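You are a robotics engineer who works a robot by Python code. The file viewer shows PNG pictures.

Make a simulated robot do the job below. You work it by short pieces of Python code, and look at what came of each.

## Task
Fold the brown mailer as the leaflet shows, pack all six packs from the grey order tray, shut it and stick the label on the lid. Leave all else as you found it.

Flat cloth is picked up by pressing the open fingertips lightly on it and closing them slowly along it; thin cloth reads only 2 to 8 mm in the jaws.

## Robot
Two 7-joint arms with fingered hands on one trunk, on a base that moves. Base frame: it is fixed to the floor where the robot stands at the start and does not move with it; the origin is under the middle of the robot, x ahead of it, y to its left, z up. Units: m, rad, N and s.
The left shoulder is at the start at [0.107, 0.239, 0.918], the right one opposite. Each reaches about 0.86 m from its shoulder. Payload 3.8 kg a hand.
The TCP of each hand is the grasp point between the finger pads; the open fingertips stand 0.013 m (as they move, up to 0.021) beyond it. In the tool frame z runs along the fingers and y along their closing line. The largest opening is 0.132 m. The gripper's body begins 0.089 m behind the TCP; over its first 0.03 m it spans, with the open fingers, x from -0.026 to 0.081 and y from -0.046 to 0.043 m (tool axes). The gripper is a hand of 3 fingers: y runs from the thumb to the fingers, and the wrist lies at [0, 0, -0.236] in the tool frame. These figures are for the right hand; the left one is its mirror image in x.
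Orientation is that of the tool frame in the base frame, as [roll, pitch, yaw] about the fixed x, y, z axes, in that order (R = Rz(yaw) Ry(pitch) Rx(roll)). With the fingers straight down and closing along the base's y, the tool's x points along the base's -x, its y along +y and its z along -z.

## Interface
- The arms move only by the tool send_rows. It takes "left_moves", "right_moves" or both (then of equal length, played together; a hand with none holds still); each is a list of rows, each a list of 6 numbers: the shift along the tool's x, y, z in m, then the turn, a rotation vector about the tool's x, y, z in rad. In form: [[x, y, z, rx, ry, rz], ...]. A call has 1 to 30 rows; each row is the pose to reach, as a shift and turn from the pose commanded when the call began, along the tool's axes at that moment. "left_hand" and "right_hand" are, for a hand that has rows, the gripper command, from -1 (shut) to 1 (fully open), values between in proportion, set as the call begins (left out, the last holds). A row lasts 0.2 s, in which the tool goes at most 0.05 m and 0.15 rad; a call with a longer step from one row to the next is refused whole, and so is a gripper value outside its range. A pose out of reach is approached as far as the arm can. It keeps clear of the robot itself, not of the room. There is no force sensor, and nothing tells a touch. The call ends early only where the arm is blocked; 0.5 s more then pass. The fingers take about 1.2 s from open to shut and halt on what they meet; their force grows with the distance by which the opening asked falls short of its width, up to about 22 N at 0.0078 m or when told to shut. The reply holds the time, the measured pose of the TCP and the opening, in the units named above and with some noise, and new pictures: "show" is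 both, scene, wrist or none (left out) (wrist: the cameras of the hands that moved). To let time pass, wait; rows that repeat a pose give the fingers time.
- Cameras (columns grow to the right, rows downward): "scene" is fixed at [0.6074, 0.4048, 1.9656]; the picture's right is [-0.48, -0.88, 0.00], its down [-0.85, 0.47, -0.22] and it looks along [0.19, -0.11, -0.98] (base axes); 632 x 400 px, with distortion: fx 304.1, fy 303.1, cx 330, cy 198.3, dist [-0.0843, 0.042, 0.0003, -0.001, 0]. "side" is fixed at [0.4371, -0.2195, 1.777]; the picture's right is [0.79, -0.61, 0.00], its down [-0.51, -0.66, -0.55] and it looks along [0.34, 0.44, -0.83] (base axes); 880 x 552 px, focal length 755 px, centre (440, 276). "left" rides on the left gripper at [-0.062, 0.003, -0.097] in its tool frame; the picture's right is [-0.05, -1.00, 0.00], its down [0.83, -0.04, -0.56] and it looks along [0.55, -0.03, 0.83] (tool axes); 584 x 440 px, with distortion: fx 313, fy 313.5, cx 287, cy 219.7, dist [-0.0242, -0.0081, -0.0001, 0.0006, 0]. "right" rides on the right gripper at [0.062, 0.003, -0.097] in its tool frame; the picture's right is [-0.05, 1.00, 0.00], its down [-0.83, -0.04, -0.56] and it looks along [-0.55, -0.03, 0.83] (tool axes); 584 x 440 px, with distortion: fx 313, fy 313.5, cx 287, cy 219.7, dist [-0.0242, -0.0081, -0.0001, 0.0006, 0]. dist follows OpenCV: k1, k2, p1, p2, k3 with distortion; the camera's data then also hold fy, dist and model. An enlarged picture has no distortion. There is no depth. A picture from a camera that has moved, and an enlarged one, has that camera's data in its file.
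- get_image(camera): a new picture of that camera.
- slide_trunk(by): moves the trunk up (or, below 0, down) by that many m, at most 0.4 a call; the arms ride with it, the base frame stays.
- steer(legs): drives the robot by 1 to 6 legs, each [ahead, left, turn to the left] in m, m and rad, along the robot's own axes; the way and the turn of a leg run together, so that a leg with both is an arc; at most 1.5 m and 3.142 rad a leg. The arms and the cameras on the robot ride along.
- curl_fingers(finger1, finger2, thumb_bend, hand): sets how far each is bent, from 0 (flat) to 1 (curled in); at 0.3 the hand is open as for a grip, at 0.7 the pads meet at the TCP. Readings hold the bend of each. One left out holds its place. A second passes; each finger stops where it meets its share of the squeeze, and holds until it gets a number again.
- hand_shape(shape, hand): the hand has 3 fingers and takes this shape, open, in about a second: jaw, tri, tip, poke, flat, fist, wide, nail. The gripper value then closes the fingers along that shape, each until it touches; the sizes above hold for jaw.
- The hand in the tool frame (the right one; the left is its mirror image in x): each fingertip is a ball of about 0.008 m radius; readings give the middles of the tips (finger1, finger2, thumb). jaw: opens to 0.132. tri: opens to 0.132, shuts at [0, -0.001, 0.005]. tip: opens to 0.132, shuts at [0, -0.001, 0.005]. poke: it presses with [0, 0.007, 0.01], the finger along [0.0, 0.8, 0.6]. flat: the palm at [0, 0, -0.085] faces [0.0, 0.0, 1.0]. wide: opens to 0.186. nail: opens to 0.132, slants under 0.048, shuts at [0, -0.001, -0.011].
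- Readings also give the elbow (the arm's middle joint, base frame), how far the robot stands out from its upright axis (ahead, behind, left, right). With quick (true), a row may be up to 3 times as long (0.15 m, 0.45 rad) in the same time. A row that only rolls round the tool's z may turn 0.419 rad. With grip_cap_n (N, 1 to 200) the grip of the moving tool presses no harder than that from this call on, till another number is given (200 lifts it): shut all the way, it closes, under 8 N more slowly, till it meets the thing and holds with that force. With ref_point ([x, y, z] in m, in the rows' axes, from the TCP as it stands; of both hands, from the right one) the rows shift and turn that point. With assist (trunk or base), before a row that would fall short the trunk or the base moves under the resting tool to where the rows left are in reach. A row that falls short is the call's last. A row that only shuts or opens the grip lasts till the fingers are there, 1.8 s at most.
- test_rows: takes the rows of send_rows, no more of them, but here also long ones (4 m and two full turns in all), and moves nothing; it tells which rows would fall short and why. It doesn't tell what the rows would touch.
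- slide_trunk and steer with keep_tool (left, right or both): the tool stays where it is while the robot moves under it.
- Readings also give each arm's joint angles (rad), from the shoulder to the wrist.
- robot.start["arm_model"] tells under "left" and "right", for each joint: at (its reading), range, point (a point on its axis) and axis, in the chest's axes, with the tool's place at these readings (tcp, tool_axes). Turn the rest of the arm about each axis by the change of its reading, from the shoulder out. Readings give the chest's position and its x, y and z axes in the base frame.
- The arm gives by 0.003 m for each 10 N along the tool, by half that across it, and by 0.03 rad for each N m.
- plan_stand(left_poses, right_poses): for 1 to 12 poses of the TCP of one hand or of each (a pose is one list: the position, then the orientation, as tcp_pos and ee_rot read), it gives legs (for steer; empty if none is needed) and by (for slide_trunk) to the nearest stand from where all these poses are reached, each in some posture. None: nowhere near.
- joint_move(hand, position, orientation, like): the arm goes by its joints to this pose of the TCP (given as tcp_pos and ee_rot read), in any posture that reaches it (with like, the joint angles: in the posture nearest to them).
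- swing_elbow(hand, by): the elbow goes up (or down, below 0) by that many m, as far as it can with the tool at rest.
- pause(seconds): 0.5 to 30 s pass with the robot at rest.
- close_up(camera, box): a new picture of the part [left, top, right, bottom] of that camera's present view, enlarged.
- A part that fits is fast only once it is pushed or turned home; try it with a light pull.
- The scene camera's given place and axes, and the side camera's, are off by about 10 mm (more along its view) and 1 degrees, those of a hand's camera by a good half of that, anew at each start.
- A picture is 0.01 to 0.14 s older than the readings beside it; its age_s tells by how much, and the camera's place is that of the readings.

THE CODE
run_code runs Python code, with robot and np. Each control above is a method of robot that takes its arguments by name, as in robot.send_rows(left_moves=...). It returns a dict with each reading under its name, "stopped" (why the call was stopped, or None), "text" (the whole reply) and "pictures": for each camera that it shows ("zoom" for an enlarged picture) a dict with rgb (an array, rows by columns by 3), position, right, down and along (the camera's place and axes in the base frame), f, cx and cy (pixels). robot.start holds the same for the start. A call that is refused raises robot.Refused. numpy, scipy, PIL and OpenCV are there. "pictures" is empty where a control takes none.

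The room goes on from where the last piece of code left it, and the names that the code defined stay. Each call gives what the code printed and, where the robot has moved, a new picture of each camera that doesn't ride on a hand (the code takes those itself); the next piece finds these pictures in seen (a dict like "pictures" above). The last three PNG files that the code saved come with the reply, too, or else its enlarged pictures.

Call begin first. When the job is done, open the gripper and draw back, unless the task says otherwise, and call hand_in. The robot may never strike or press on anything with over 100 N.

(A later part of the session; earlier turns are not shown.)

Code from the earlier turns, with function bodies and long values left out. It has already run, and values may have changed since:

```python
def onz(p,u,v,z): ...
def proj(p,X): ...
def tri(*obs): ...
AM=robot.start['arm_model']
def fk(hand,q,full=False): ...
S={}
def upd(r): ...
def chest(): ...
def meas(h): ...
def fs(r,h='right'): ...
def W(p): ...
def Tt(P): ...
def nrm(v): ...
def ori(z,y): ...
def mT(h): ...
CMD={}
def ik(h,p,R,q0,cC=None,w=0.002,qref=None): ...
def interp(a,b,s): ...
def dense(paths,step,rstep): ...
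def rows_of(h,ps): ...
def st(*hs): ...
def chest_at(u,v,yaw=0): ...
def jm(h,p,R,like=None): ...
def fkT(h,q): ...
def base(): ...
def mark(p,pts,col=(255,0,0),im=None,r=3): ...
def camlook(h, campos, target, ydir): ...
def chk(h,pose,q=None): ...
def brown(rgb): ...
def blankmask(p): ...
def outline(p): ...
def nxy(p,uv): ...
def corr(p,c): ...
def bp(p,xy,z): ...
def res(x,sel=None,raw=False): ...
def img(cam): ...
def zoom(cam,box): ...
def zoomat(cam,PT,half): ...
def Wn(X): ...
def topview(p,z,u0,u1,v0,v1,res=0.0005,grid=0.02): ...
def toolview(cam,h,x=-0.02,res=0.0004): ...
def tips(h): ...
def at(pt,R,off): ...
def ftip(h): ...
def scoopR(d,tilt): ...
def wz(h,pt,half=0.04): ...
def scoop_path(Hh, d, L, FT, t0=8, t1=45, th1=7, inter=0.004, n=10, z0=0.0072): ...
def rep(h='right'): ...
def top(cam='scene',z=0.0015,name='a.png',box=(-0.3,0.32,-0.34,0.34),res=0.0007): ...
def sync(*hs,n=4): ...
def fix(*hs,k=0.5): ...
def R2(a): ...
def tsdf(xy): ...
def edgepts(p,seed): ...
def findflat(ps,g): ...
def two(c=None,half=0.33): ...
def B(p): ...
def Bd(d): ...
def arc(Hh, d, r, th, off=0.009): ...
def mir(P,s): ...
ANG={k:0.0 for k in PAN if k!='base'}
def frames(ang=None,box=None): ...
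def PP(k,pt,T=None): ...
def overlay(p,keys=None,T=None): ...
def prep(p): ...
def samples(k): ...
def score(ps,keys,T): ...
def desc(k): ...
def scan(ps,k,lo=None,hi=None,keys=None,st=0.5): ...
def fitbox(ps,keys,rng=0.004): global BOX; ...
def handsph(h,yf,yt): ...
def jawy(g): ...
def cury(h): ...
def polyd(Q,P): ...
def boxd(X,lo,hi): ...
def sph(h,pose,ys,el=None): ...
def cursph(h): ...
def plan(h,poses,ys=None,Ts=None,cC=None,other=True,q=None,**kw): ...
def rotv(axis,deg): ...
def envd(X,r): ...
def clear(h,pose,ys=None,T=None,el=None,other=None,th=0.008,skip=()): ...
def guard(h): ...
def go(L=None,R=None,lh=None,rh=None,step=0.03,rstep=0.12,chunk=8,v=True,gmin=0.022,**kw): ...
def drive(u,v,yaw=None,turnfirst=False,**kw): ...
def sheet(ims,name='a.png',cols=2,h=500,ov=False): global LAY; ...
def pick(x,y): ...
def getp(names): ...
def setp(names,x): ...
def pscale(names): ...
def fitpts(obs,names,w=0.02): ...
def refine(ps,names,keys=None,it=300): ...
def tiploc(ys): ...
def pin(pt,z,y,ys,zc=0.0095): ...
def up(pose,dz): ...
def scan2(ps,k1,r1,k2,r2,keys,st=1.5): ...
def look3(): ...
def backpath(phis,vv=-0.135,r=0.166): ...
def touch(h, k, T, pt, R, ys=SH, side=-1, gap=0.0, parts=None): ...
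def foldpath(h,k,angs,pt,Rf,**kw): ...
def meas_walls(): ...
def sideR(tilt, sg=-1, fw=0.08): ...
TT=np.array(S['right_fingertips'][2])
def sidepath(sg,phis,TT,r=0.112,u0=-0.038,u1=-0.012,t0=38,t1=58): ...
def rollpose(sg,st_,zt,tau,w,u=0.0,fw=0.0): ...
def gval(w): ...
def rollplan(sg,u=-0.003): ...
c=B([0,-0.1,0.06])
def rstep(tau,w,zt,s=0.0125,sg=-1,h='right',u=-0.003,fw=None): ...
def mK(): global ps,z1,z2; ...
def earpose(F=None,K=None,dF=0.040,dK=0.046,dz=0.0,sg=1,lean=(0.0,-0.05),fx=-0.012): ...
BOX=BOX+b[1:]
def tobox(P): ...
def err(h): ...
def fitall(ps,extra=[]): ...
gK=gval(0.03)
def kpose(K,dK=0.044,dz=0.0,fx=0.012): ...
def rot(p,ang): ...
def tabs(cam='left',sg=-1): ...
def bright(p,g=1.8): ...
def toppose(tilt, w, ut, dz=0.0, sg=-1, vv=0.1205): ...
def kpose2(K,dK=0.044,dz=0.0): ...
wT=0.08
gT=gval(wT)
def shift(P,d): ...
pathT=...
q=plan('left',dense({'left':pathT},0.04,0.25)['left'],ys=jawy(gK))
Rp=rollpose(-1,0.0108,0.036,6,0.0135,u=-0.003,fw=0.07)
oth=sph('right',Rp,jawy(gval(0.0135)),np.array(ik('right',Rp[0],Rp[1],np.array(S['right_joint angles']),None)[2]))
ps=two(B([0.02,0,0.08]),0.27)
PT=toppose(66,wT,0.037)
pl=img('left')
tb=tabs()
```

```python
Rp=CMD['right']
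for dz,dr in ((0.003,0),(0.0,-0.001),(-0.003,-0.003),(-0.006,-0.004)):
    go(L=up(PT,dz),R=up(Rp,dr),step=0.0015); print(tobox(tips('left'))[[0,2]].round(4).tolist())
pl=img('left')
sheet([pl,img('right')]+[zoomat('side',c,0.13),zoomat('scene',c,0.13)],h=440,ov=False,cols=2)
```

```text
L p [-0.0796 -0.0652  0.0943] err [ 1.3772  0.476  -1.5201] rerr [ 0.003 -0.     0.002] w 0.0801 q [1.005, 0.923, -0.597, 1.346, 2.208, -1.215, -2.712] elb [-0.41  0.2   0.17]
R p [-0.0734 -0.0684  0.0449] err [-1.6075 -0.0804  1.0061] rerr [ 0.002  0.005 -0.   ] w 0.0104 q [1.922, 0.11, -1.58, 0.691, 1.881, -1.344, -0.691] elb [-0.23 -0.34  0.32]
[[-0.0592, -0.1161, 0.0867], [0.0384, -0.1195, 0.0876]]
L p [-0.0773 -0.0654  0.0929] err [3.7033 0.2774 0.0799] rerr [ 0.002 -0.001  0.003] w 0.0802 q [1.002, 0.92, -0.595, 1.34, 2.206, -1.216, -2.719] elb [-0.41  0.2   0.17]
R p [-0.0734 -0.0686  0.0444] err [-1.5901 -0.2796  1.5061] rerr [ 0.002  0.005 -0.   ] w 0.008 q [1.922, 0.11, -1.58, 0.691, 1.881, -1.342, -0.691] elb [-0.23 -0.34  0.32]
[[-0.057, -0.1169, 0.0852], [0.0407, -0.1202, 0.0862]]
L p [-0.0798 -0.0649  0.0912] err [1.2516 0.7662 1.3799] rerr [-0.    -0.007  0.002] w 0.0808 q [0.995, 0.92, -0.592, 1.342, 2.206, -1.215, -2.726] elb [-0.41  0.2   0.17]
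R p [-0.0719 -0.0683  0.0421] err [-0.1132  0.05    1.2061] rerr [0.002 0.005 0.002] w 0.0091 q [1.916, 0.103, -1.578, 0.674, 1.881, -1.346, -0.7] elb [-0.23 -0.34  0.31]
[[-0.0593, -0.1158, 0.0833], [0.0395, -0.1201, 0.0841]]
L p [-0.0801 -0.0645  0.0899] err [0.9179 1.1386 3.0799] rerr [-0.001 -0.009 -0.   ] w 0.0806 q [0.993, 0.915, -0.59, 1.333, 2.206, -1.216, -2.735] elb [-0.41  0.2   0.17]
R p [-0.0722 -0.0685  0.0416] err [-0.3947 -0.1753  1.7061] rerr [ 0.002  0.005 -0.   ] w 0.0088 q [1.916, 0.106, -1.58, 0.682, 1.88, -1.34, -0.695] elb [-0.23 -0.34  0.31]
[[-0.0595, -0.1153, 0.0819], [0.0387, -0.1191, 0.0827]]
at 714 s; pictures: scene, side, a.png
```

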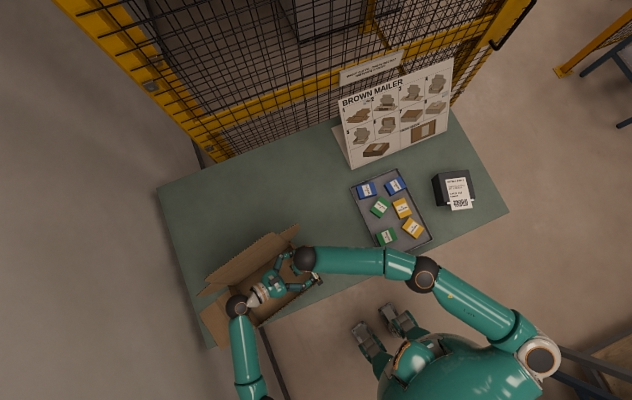

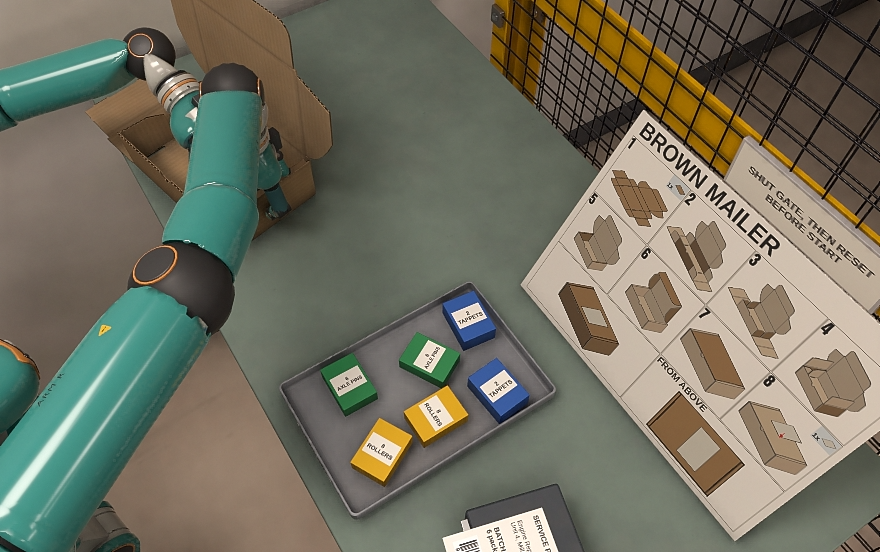

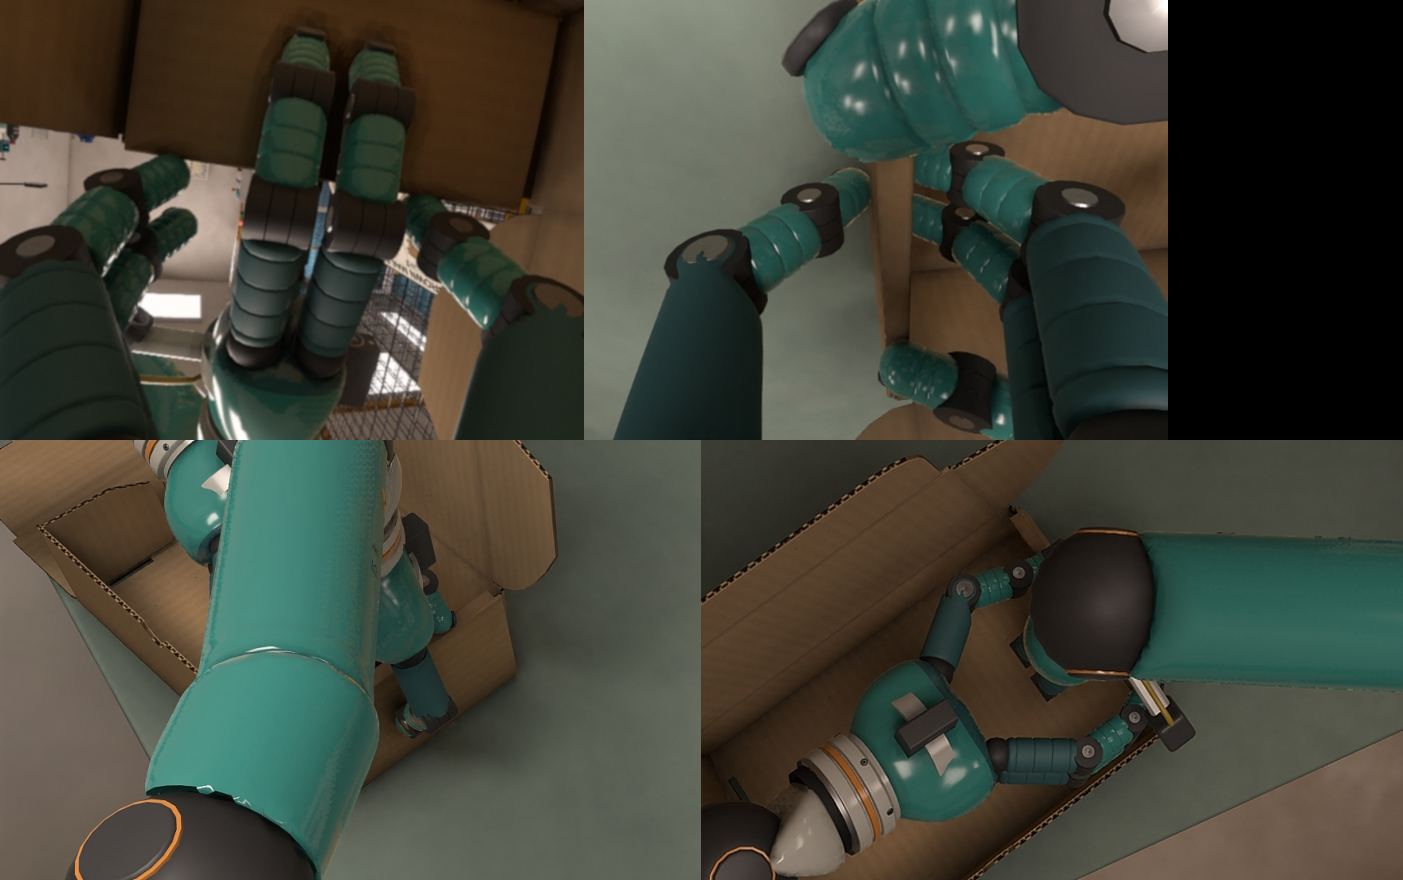

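```python
go(L=up(PT,-0.009),step=0.0015); print(tobox(tips('left'))[[0,2]].round(4).tolist())
go(R=CMD['right'],rh=gval(0.03)); upd(robot.pause(seconds=0.6))
pr0=img('right')
go(L=up(PT,0.008),step=0.003); go(L=shift(toppose(52,wT,0.037),[0,0.075,0.012]),step=0.015)
upd(robot.pause(seconds=0.6))
pl=img('left'); tb=tabs()
sheet([pl,img('right')]+[bright(t) for t in tb]+[pr0,zoomat('scene',c,0.13)],h=440,ov=False,cols=2)
```

```text
L p [-0.0799 -0.0648  0.0892] err [1.1432 0.8571 5.3799] rerr [-0.004 -0.012 -0.001] w 0.0806 q [0.991, 0.913, -0.588, 1.335, 2.206, -1.216, -2.738] elb [-0.41  0.2   0.17]
[[-0.0593, -0.1156, 0.0811], [0.0389, -0.1195, 0.0822]]
R p [-0.0715 -0.0691  0.04  ] err [ 0.3548 -0.7122  0.1061] rerr [ 0.002  0.005 -0.   ] w 0.0285 q [1.915, 0.101, -1.58, 0.674, 1.878, -1.342, -0.7] elb [-0.23 -0.34  0.31]
L p [-0.0795 -0.0642  0.1008] err [ 1.4896  1.4896 -0.0201] rerr [ 0.001 -0.002 -0.002] w 0.0809 q [1.005, 0.925, -0.581, 1.353, 2.201, -1.223, -2.7] elb [-0.41  0.2   0.17]
L p [-0.0974  0.0085  0.1055] err [0.8096 1.6252 0.4899] rerr [ 0.002 -0.002  0.   ] w 0.0809 q [1.082, 1.075, -0.628, 1.332, 2.131, -1.388, -2.677] elb [-0.42  0.22  0.21]
at 721 s; pictures: scene, side, a.png
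```

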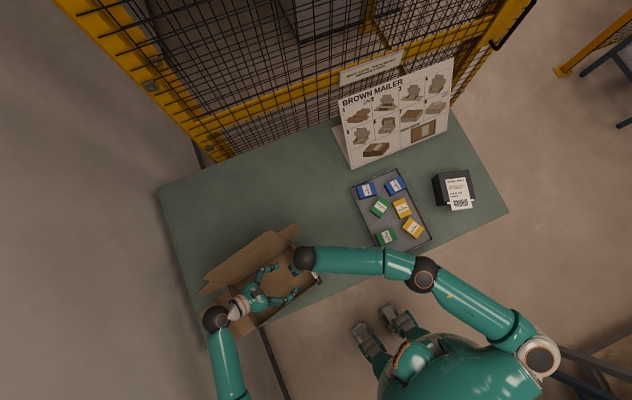

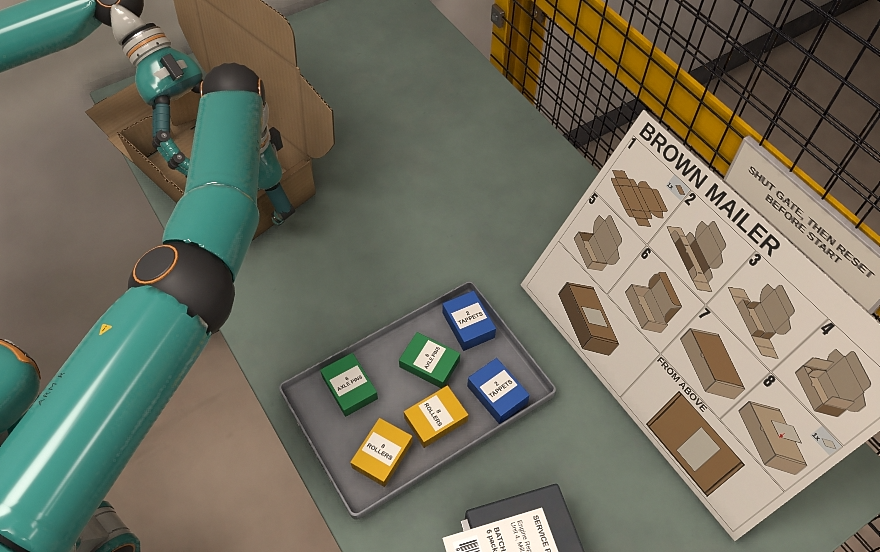

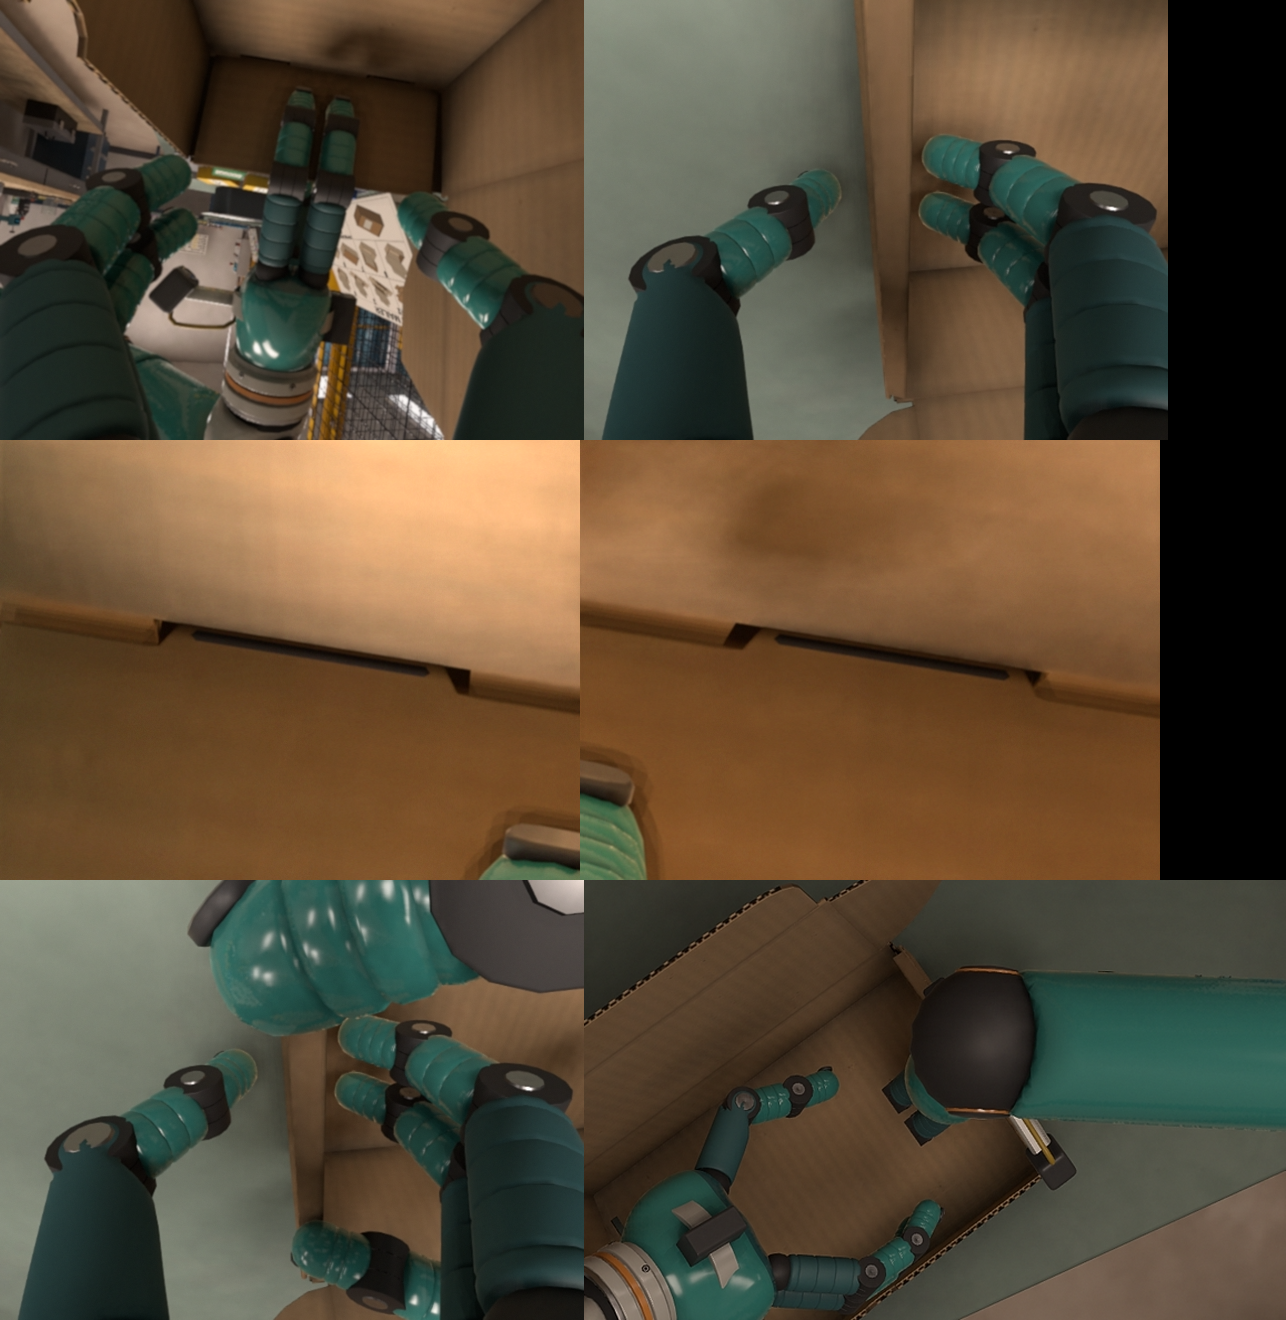

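```python
ANG.update(SR=90,TR=85,IR=95)
ps=two(B([0.02,0,0.08]),0.27); fitall(ps,[pl])
g3=gval(0.03)
go(R=up(CMD['right'],0.06),step=0.015)
def fpress(dz,sg=-1,u=-0.003,tilt=8,vv=0.1195): return at(B([u,sg*vv,0.0775+0.008+dz]),sideR(tilt,sg,0.02),[0,jawy(g3)[0],0.005])
plan('right',[fpress(0.01),fpress(0)],ys=jawy(g3))
go(R=[fpress(0.012),fpress(0.003)],step=0.01)
out=[bright(t) for t in tabs()]
go(R=fpress(-0.007),step=0.0015); print(tobox(tips('right')))
out+=[bright(t) for t in tabs()]
go(R=fpress(0.012),step=0.003)
out+=[bright(t) for t in tabs()]
sheet(out,h=440)
```

```text
K 84.5 q 29.0/10.5; F 91.0 q 16.8/4.8; {'u': -0.0954, 'v': 0.0525, 'yaw': 0.2262, 'F': 89.2143, 'K': 85.9047, 'lid': -1.9442} 94.4
R p [-0.0728 -0.0685  0.0998] err [-1.0011 -0.1278 -0.0939] rerr [ 0.001  0.004 -0.003] w 0.0285 q [2.004, 0.127, -1.552, 0.663, 1.929, -1.426, -0.709] elb [-0.24 -0.34  0.34]
0 [-0.066 -0.088  0.097] q [ 2.   0.3 -1.5  0.8  1.9 -1.4 -0.7]  el [-0.22 -0.38  0.35] {}
1 [-0.066 -0.088  0.087] q [ 2.   0.3 -1.5  0.8  1.9 -1.4 -0.7]  el [-0.22 -0.38  0.34] {'ftip>SR': 2, 'ftip>TR': 1, 'ftip>IR': 1}
R p [-0.0676 -0.0861  0.0896] err [-1.1983  1.4452 -0.6494] rerr [-0.    -0.003 -0.006] w 0.0285 q [1.955, 0.253, -1.525, 0.836, 1.922, -1.356, -0.668] elb [-0.22 -0.38  0.34]
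R p [-0.0663 -0.0866  0.0843] err [0.0493 0.9518 4.0506] rerr [ 0.008 -0.004 -0.006] w 0.0302 q [1.941, 0.255, -1.524, 0.84, 1.913, -1.34, -0.67] elb [-0.22 -0.38  0.34]
[[-0.0149 -0.119   0.0818]
 [ 0.0088 -0.1197  0.0824]
 [-0.0027 -0.1653  0.0769]]
R p [-0.0674 -0.0869  0.0983] err [-1.0292  0.6569 -0.9494] rerr [ 0.001 -0.001 -0.005] w 0.0288 q [1.963, 0.262, -1.508, 0.84, 1.916, -1.375, -0.665] elb [-0.22 -0.38  0.35]
at 728 s; pictures: scene, side, a.png
```

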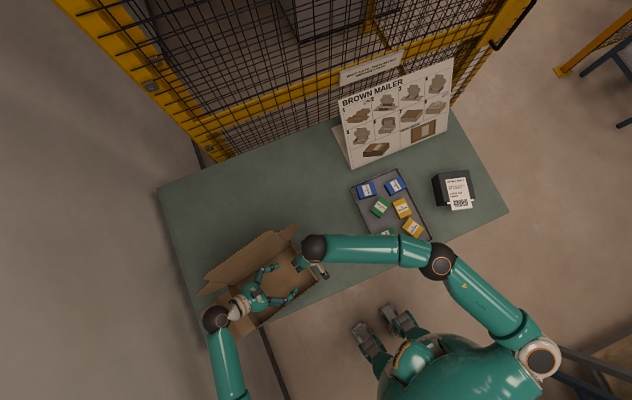

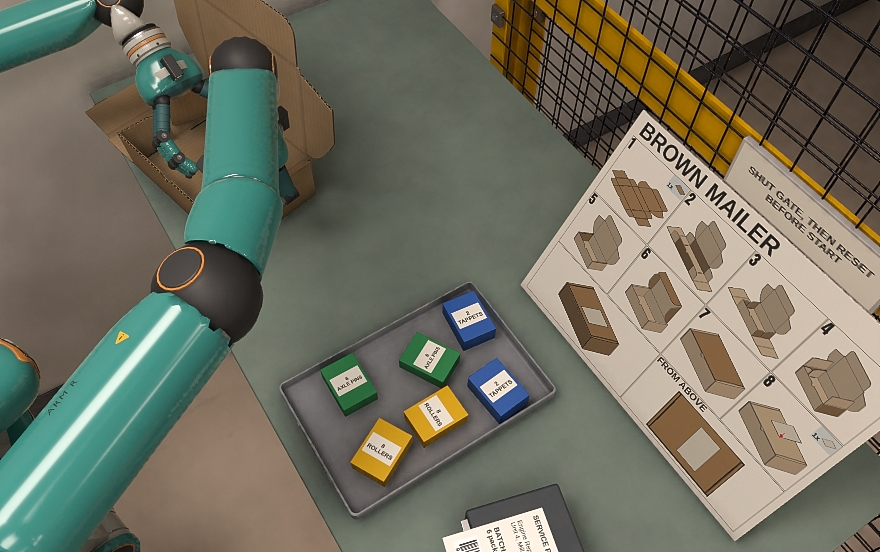

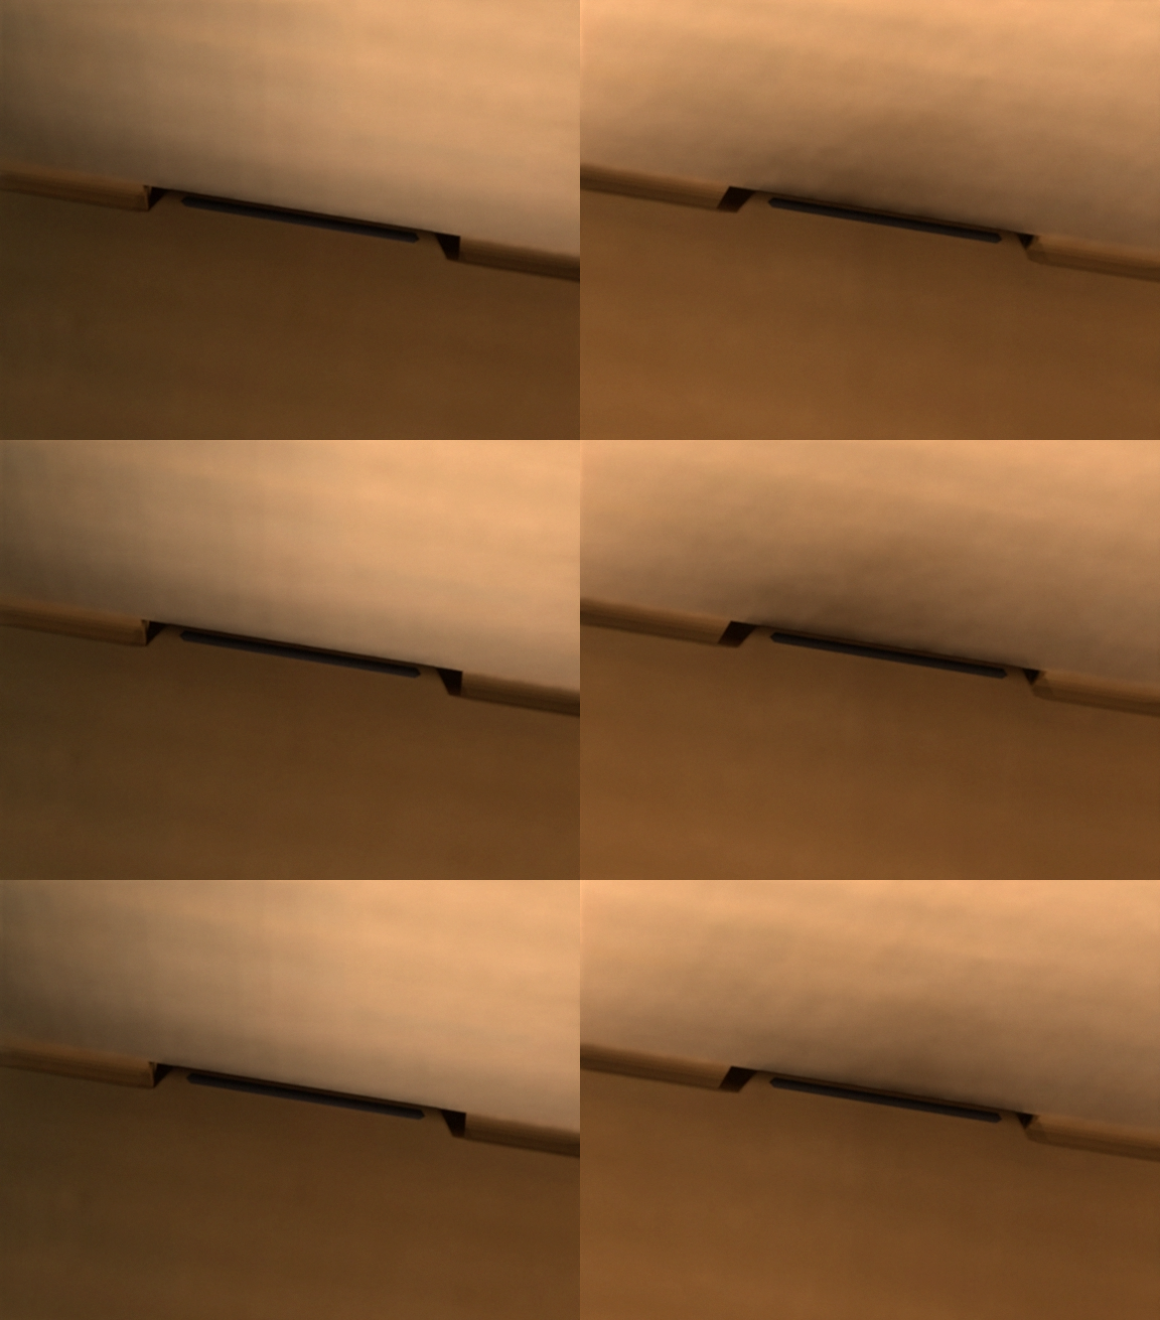

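```python
print(base(),S['stands out'],S['trunk travel left (down, up)'],TT)
```

```text
[-0.5889 -0.284   0.175 ] [0.614, 0.28, 0.544, 0.309] [-0.463, 0.019] [ 0.     -0.0193  0.0064]
at 728 s; pictures: none, as the robot has not moved
```

```python
BOX_save=BOX.copy()
def leftset():
    Lp=sidepath(1,[-6,20,60,100,125],TT)+[rollpose(1,0.07,0.036,72,0.06),rollpose(1,0.0125,0.041,72,0.06),rollpose(1,0.0125,0.041,36,0.06,fw=0.05),rollpose(1,0.0125,0.03,3,0.03,fw=0.05)]
    Rq=[pin(B([-0.002,-0.035,0]),Bd([0,0.06,-1]),Bd([-1,0,0]),jawy(0.3)),toppose(35,0.08,0.037,sg=1),toppose(62,0.08,0.037,sg=1)]
    return Lp,Rq
def evalset(h,poses,cC,q0):
    q=np.array(q0); lo,hi=np.array(AM[h]['range']).T; worst=9; E=0; elv=-9; q4=9; wv=-9; qs=[]
    for p in poses:
        q,e,el=ik(h,p[0],p[1],q,cC); E=max(E,e); worst=min(worst,np.minimum(q-lo,hi-q)[[0,1,2,4,5,6]].min()); elv=max(elv,el[1]); q4=min(q4,q[3]); wv=max(wv,(p[0]-p[1][:,2]*0.236)[1]); qs.append((q,el))
    return E,worst,elv,q4,wv,qs
qL0=np.array([1.2,1.0,-0.8,1.4,1.9,-1.0,0.5]); qR0=np.array([1.7,0.5,-1.4,1.2,1.7,-1.3,-2.3])
for byaw,bv in ((0.3,-0.11),(0.42,-0.10),(0.55,-0.09)):
    BOX=np.array([-0.11,bv,byaw]); Lp,Rq=leftset()
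    for bs in ((-0.589,-0.284,0.175),(-0.58,-0.2,0.0),(-0.58,-0.2,0.25),(-0.58,-0.3,0.0),(-0.58,-0.3,0.35),(-0.58,-0.12,0.1)):
        cC=chest_at(*bs); a_=evalset('left',Lp,cC,qL0); b_=evalset('right',Rq,cC,qR0)
        print(byaw,bs,'L',np.round(a_[:5],2),'R',np.round(b_[:4],2),np.round(b_[5][-1][0],1),np.round(b_[5][-1][1],2))
BOX=BOX_save.copy()
```

```text
0.3 (-0.589, -0.284, 0.175) L [0.   0.33 0.28 1.41 0.28] R [ 0.    0.59 -0.41  1.1 ] [ 1.4  0.4 -1.   1.2  2.  -0.9 -2.4] [-0.21 -0.47  0.18]
0.3 (-0.58, -0.2, 0.0) L [0.   0.12 0.36 1.82 0.28] R [ 0.    0.51 -0.4   1.25] [ 1.4  0.4 -1.   1.3  2.  -1.  -2.5] [-0.24 -0.45  0.18]
0.3 (-0.58, -0.2, 0.25) L [0.   0.34 0.36 1.62 0.28] R [ 0.    0.67 -0.42  1.56] [ 1.2  0.7 -1.   1.6  2.  -0.8 -2.3] [-0.19 -0.48  0.18]
0.3 (-0.58, -0.3, 0.0) L [0.   0.16 0.25 1.52 0.28] R [ 0.    0.35 -0.38  0.73] [ 1.5  0.1 -1.   0.9  2.  -1.  -2.6] [-0.25 -0.45  0.19]
0.3 (-0.58, -0.3, 0.35) L [0.   0.37 0.25 1.19 0.28] R [ 0.    0.67 -0.42  1.32] [ 1.3  0.6 -1.   1.5  1.9 -0.8 -2.2] [-0.16 -0.49  0.18]
0.3 (-0.58, -0.12, 0.1) L [0.   0.26 0.44 1.84 0.28] R [ 0.    0.52 -0.41  1.6 ] [ 1.2  0.7 -1.   1.6  2.1 -1.  -2.5] [-0.23 -0.45  0.18]
0.42 (-0.589, -0.284, 0.175) L [0.   0.3  0.28 1.59 0.28] R [ 0.    0.45 -0.39  1.03] [ 1.4  0.3 -1.   1.1  2.  -1.  -2.5] [-0.21 -0.45  0.19]
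0.42 (-0.58, -0.2, 0.0) L [0.   0.03 0.36 1.97 0.28] R [ 0.    0.4  -0.39  1.2 ] [ 1.4  0.3 -1.   1.2  2.1 -1.1 -2.6] [-0.24 -0.43  0.18]
0.42 (-0.58, -0.2, 0.25) L [0.   0.3  0.36 1.8  0.28] R [ 0.    0.54 -0.41  1.52] [ 1.3  0.7 -1.   1.5  2.1 -1.  -2.5] [-0.18 -0.46  0.18]
0.42 (-0.58, -0.3, 0.0) L [0.07 0.   0.26 1.92 0.28] R [ 0.    0.29 -0.36  0.61] [ 1.5 -0.  -0.9  0.8  2.1 -1.1 -2.7] [-0.25 -0.42  0.2 ]
0.42 (-0.58, -0.3, 0.35) L [0.   0.36 0.26 1.41 0.28] R [ 0.    0.6  -0.41  1.26] [ 1.3  0.5 -1.   1.4  2.  -0.9 -2.4] [-0.16 -0.47  0.18]
0.42 (-0.58, -0.12, 0.1) L [0.   0.17 0.44 1.89 0.28] R [ 0.    0.41 -0.4   1.54] [ 1.3  0.7 -1.   1.5  2.2 -1.1 -2.6] [-0.23 -0.44  0.18]
0.55 (-0.589, -0.284, 0.175) L [0.   0.2  0.28 1.78 0.26] R [ 0.    0.31 -0.38  0.95] [ 1.4  0.2 -0.9  1.   2.1 -1.2 -2.7] [-0.22 -0.42  0.19]
0.55 (-0.58, -0.2, 0.0) L [0.   0.3  0.35 2.12 0.26] R [ 0.    0.28 -0.37  1.11] [ 1.4  0.3 -1.   1.1  2.1 -1.3 -2.7] [-0.24 -0.41  0.19]
0.55 (-0.58, -0.2, 0.25) L [0.   0.22 0.37 1.86 0.26] R [ 0.    0.42 -0.39  1.46] [ 1.3  0.6 -1.   1.5  2.1 -1.1 -2.6] [-0.18 -0.44  0.18]
0.55 (-0.58, -0.3, 0.0) L [0.06 0.   0.25 1.99 0.26] R [ 0.    0.12 -0.34  0.43] [ 1.6 -0.1 -0.9  0.6  2.1 -1.3 -2.9] [-0.26 -0.39  0.22]
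0.55 (-0.58, -0.3, 0.35) L [0.   0.33 0.26 1.62 0.26] R [ 0.    0.46 -0.4   1.2 ] [ 1.4  0.5 -0.9  1.3  2.1 -1.  -2.5] [-0.17 -0.45  0.18]
0.55 (-0.58, -0.12, 0.1) L [0.   0.   0.44 1.94 0.26] R [ 0.    0.31 -0.38  1.46] [ 1.3  0.6 -1.   1.5  2.2 -1.2 -2.7] [-0.22 -0.42  0.19]
at 728 s; pictures: none, as the robot has not moved
```

```python
Lc=CMD['left']
Lpark=(np.array([-0.24,0.14,0.17]),ori([0.15,-0.3,-1],[0.3,-1,0.3]))
Lpath=[up(Lc,Bd([-0.015,0.02,0.06])),(B([-0.07,0.06,0.19]),toppose(25,0.03,0.02)[1]),Lpark]
plan('left',dense({'left':Lpath},0.06,0.4)['left'],ys=jawy(gT))
g4=0.45
PnR=pin(B([-0.002,-0.02,0]),Bd([0.03,0.08,-1]),Bd([-1,0,0]),jawy(g4))
Rpath=[up(CMD['right'],Bd([-0.02,0,0.04])),up(PnR,Bd([-0.02,-0.06,0.125]))]
q=plan('right',dense({'right':Rpath},0.06,0.3)['right'],ys=jawy(g3),other=False)
plan('right',[up(PnR,0.10),up(PnR,0.05),PnR],ys=jawy(g4),other=False,q=q)
```

```text
0 [-0.108  0.015  0.135] q [ 1.1  1.1 -0.6  1.4  2.2 -1.4 -2.6]  el [-0.43  0.23  0.23] {}
1 [-0.117  0.023  0.165] q [ 1.1  1.2 -0.6  1.4  2.2 -1.5 -2.6]  el [-0.44  0.24  0.24] {}
2 [-0.147  0.059  0.178] q [ 1.2  1.3 -0.6  1.4  2.1 -1.6 -2.5]  el [-0.44  0.25  0.28] {}
3 [-0.177  0.095  0.19 ] q [ 1.3  1.3 -0.7  1.5  2.  -1.8 -2.5]  el [-0.45  0.25  0.31] {}
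4 [-0.193  0.106  0.185] q [ 1.2  1.4 -0.7  1.6  2.  -1.6 -2.1]  el [-0.49  0.26  0.32] {}
5 [-0.209  0.118  0.18 ] q [ 1.2  1.6 -0.7  1.7  2.1 -1.5 -1.7]  el [-0.52  0.27  0.33] {}
6 [-0.224  0.129  0.175] q [ 1.2  1.7 -0.7  1.8  2.1 -1.5 -1.4]  el [-0.54  0.27  0.35] {}
7 [-0.24  0.14  0.17] q [ 1.2  1.7 -0.8  1.9  2.  -1.4 -1. ]  el [-0.56  0.27  0.36] {}
0 [-0.086 -0.092  0.139] q [ 2.   0.3 -1.5  1.   1.9 -1.4 -0.6]  el [-0.22 -0.39  0.37] {}
1 [-0.088 -0.082  0.139] q [ 2.   0.3 -1.5  0.9  1.9 -1.4 -0.9]  el [-0.22 -0.38  0.37] {}
2 [-0.09  -0.071  0.139] q [ 2.   0.2 -1.4  0.8  1.9 -1.5 -1.2]  el [-0.23 -0.36  0.36] {}
3 [-0.092 -0.061  0.139] q [ 2.   0.2 -1.4  0.7  1.9 -1.5 -1.5]  el [-0.24 -0.34  0.36] {}
4 [-0.095 -0.051  0.139] q [ 2.   0.1 -1.4  0.6  1.9 -1.5 -1.8]  el [-0.25 -0.32  0.36] {}
5 [-0.097 -0.041  0.139] q [ 2.1 -0.  -1.4  0.4  1.9 -1.6 -2.1]  el [-0.27 -0.3   0.35] {}
6 [-0.099 -0.03   0.139] q [ 2.1 -0.1 -1.4  0.2  1.9 -1.6 -2.4] E0.002 el [-0.29 -0.27  0.34] {}
0 [-0.093  0.033  0.114] q [ 2.1 -0.2 -1.4  0.2  1.9 -1.5 -2.4] E0.041 el [-0.31 -0.26  0.33] {}
1 [-0.093  0.033  0.064] q [ 2.  -0.2 -1.5  0.2  1.9 -1.4 -2.4] E0.040 el [-0.31 -0.26  0.3 ] {}
2 [-0.093  0.033  0.014] q [ 1.9 -0.3 -1.5  0.2  1.9 -1.3 -2.4] E0.042 el [-0.31 -0.26  0.28] {'ftip>table': 1, 'ttip>table': 1, 'ftip>base': 0, 'ttip>base': -1}
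at 728 s; pictures: none, as the robot has not moved
```

```python
Rpark=(np.array([-0.17,-0.36,0.20]),ori([0.2,0.25,-1],[-0.6,1,0]))
Rpath=[up(CMD['right'],Bd([-0.02,-0.01,0.04])),Rpark]
plan('right',dense({'right':Rpath},0.08,0.4)['right'],ys=jawy(g3))
go(R=Rpath)
g5=0.5
def pinL(v=0.0): return pin(B([-0.003,v,0]),Bd([0.04,-0.05,-1]),Bd([-1,0,0]),jawy(g5))
Pn=pinL()
plan('left',dense({'left':[up(Pn,0.095),up(Pn,0.04),Pn]},0.05,0.3)['left'],ys=jawy(g5))
TGT=np.array([-0.108,-0.10,0.42]); b0=BOX.copy(); drag=[]
for s in np.linspace(0.2,1,5):
    BOX=b0+(TGT-b0)*s; drag.append(up(pinL(),-0.002)); 
print('drag'); plan('left',drag[-1:],ys=jawy(g5)); BOX=b0.copy()
```

```text
0 [-0.084 -0.102  0.139] q [ 2.   0.4 -1.5  1.   1.9 -1.4 -0.6]  el [-0.21 -0.4   0.38] {}
1 [-0.105 -0.166  0.154] q [ 2.   0.6 -1.5  1.4  1.9 -1.3 -0.5]  el [-0.2  -0.49  0.4 ] {}
2 [-0.127 -0.231  0.17 ] q [ 2.   0.9 -1.5  1.8  1.8 -1.3 -0.5]  el [-0.21 -0.57  0.42] {}
3 [-0.148 -0.295  0.185] q [ 2.   1.1 -1.4  2.   1.8 -1.3 -0.6]  el [-0.24 -0.64  0.42] {}
4 [-0.17 -0.36  0.2 ] q [ 2.   1.4 -1.4  2.2  1.8 -1.3 -0.7]  el [-0.29 -0.71  0.42] {}
R p [-0.1698 -0.3607  0.1995] err [ 0.2007 -0.7182 -0.5   ] rerr [ 0.003  0.    -0.002] w 0.0288 q [2.056, 1.398, -1.442, 2.218, 1.845, -1.241, -0.686] elb [-0.29 -0.71  0.43]
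0 [-0.098  0.022  0.106] q [ 1.2  1.1 -0.7  1.4  1.9 -1.5 -2.5]  el [-0.41  0.22  0.25] {}
1 [-0.098  0.037  0.108] q [ 1.4  1.1 -0.9  1.4  1.8 -1.6 -2.4]  el [-0.39  0.21  0.28] {}
2 [-0.098  0.052  0.109] q [ 1.5  1.  -1.   1.4  1.6 -1.7 -2.4]  el [-0.36  0.19  0.3 ] {}
3 [-0.098  0.052  0.082] q [ 1.5  1.  -1.   1.4  1.6 -1.7 -2.4]  el [-0.37  0.19  0.28] {}
4 [-0.098  0.052  0.054] q [ 1.4  1.  -1.   1.4  1.5 -1.6 -2.4]  el [-0.37  0.19  0.27] {'fM>F': 8, 'fD>F': 7}
5 [-0.098  0.052  0.014] q [ 1.4  1.  -1.   1.4  1.5 -1.6 -2.4]  el [-0.37  0.19  0.25] {'ftip>table': 2, 'ttip>table': 1, 'ftip>base': 0, 'ttip>base': -1, 'fM>F': 7, 'fD>F': 6}
drag
0 [-0.111 -0.101  0.012] q [ 1.4  0.7 -1.1  1.6  1.4 -1.6 -1.8]  el [-0.32  0.12  0.23] {'ftip>table': -1, 'ttip>table': -1, 'ftip>base': -3, 'ttip>base': -3, 'fD>base': 7, 'tD>base': 7, 'fM>F': 7, 'fD>F': 6}
at 731 s; pictures: scene, side
```

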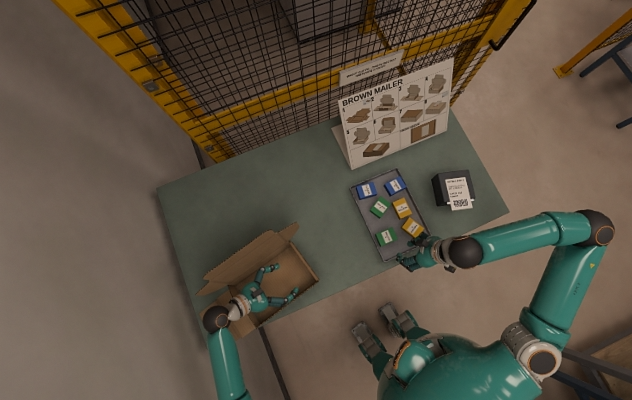

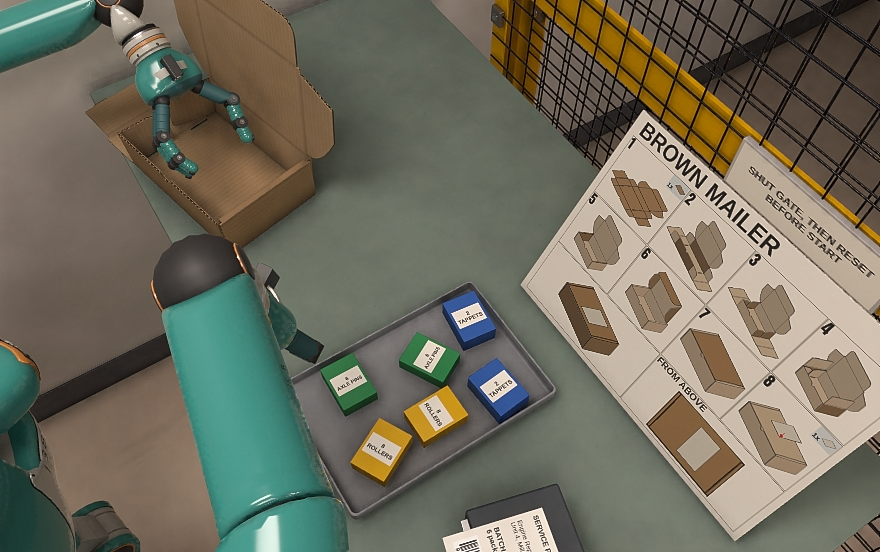

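```python
ps=two(B([0.02,0,0.08]),0.27); fitall(ps)
def pinL(v=0.0): return pin(B([0.002,v,0]),Bd([0.04,-0.05,-1]),Bd([-1,0,0]),jawy(g5))
Pn=pinL()
go(L=up(Pn,0.095),lh=g5); go(L=[up(Pn,0.04),up(Pn,0.006)],step=0.02); go(L=up(Pn,-0.002),step=0.004)
b0=BOX.copy(); drag=[]
for s in np.linspace(0.2,1,5):
    BOX=b0+(TGT-b0)*s; drag.append(up(pinL(),-0.002))
go(L=drag[:2],step=0.008)
BOX=b0+(TGT-b0)*0.4
ps=two(B([0.02,0,0.08]),0.27); sheet(ps+[img('left')],h=500,ov=True)
```

```text
K 85.5 q 30.9/9.2; F 89.0 q 16.8/8.1; {'u': -0.0966, 'v': 0.0516, 'yaw': 0.2255, 'F': 90.3729, 'K': 85.3359, 'lid': -2.0913} 96.9
L p [-0.0937  0.0519  0.1096] err [ 1.004  -0.1726  0.2995] rerr [-0.005 -0.003  0.001] w 0.0993 q [1.51, 1.023, -0.993, 1.401, 1.58, -1.712, -2.382] elb [-0.36  0.19  0.3 ]
L p [-0.0951  0.0514  0.0188] err [-0.4642 -0.6018 -1.5005] rerr [ 0.001 -0.006  0.001] w 0.0993 q [1.37, 0.988, -1.052, 1.421, 1.492, -1.55, -2.384] elb [-0.37  0.19  0.25]
L p [-0.0939  0.0514  0.0144] err [ 0.7399 -0.5972  2.0995] rerr [ 0.003 -0.006 -0.001] w 0.0993 q [1.367, 0.979, -1.054, 1.403, 1.487, -1.546, -2.396] elb [-0.37  0.19  0.25]
L p [-0.0983 -0.008   0.0149] err [0.9802 0.483  2.5995] rerr [ 0.004 -0.005 -0.005] w 0.0997 q [1.405, 0.906, -1.087, 1.482, 1.471, -1.548, -2.168] elb [-0.35  0.17  0.25]
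at 737 s; pictures: scene, side, a.png
```

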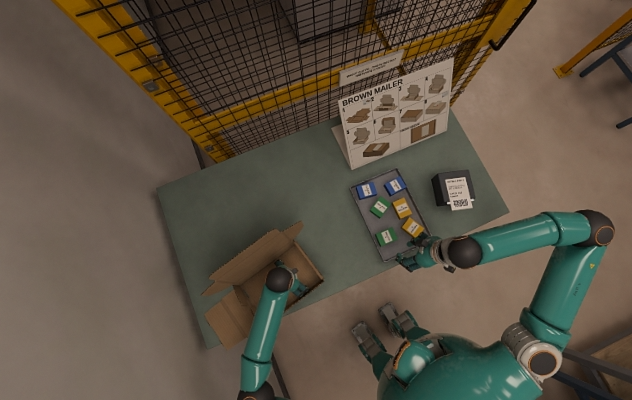

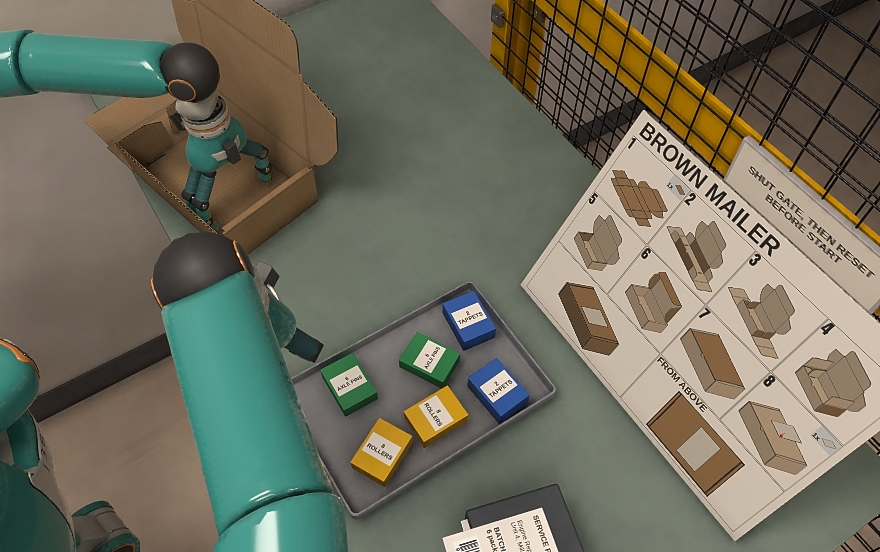

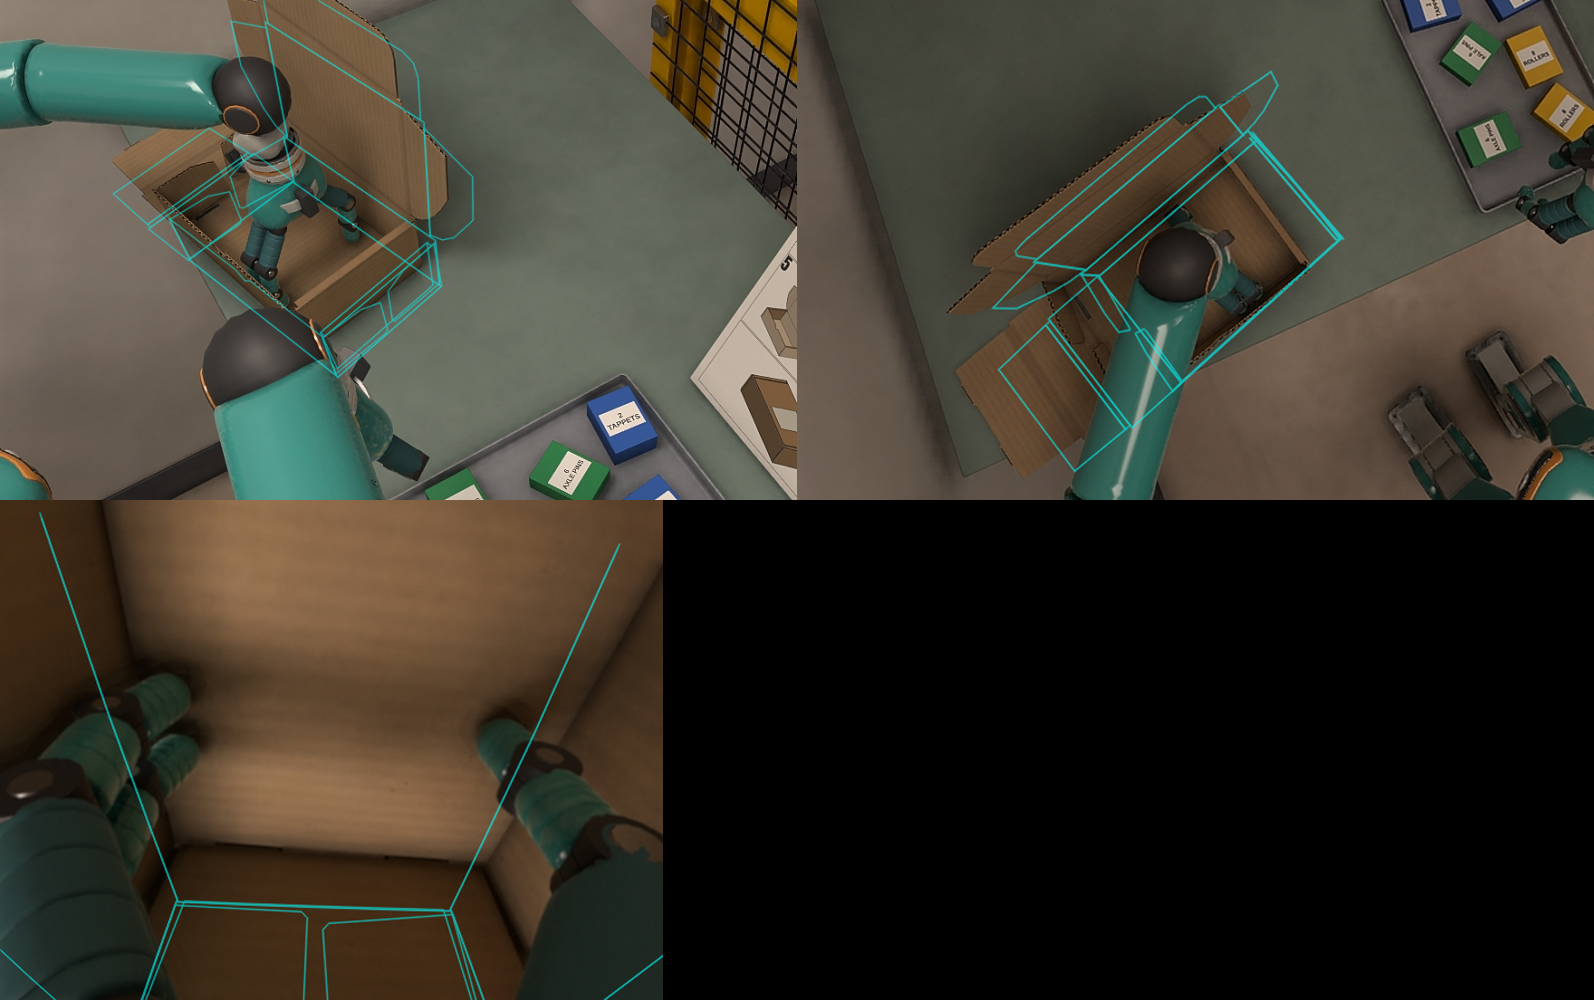

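```python
go(L=up(CMD['left'],0.01),step=0.004); go(L=up(CMD['left'],0.095),step=0.03)
def findbox(ps,c0,ru=0.015,rv=0.02,ry=0.08,keys=['base','F','SL','TL','IL','SR','TR','lid']):
    global BOX
    best=max((score(ps,keys,frames(box=np.array(c0)+[du,dv,dy])),du,dv,dy) for du in np.arange(-ru,ru+1e-6,0.003) for dv in np.arange(-rv,rv+1e-6,0.003) for dy in np.arange(-ry,ry+1e-6,0.02))
    BOX=np.array(c0)+best[1:]; print('find',np.round(best,3))
BOX=np.array([-0.094,0.04,0.26]); ps=two(B([0.02,0,0.08]),0.27); findbox(ps,BOX,0.009,0.015,0.06); fitall(ps)
def fpinch(v=0.03,dz=0.0): return (PP('F',[-0.1345,v])+[0,0,dz+0.004],ori(Bd([0.1,-0.05,-1]),Bd([-1,0,0])))
plan('left',[fpinch(dz=0.05),fpinch()],ys=jawy(-0.5))
go(L=fpinch(dz=0.05),lh=-0.5); go(L=fpinch(),step=0.012)
pl=img('left'); sheet(ps+[pl],h=500,ov=True)
```

```text
L p [-0.0985 -0.0084  0.0202] err [ 0.7161  0.0584 -2.1005] rerr [ 0.005 -0.005  0.002] w 0.0998 q [1.412, 0.911, -1.08, 1.491, 1.478, -1.557, -2.152] elb [-0.35  0.17  0.25]
L p [-0.0965 -0.0088  0.1149] err [ 2.7607 -0.3655 -2.4005] rerr [ 0.003 -0.006  0.002] w 0.0999 q [1.548, 0.941, -1.005, 1.475, 1.576, -1.721, -2.145] elb [-0.34  0.17  0.3 ]
find [65.047 -0.009 -0.006 -0.04 ]
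K 85.0 q 24.8/11.5; F 88.5 q 12.0/5.1; {'u': -0.1015, 'v': 0.034, 'yaw': 0.2365, 'F': 87.4614, 'K': 84.3996, 'lid': -0.6298} 84.6
0 [-0.187  0.044  0.111] q [ 1.4  1.3 -0.9  2.   1.6 -1.6 -2.1]  el [-0.44  0.24  0.31] {}
1 [-0.187  0.044  0.061] q [ 1.3  1.3 -1.   2.   1.5 -1.5 -2.1]  el [-0.44  0.24  0.29] {}
L p [-0.1842  0.045   0.1113] err [3.0612 0.7303 0.355 ] rerr [0.004 0.002 0.004] w 0.0378 q [1.374, 1.292, -0.925, 1.951, 1.59, -1.6, -2.1] elb [-0.44  0.24  0.31]
L p [-0.1875  0.0459  0.0608] err [-0.231   1.6477 -0.145 ] rerr [0.001 0.002 0.001] w 0.0347 q [1.279, 1.276, -0.962, 1.969, 1.501, -1.515, -2.098] elb [-0.44  0.24  0.29]
at 742 s; pictures: scene, side, a.png
```

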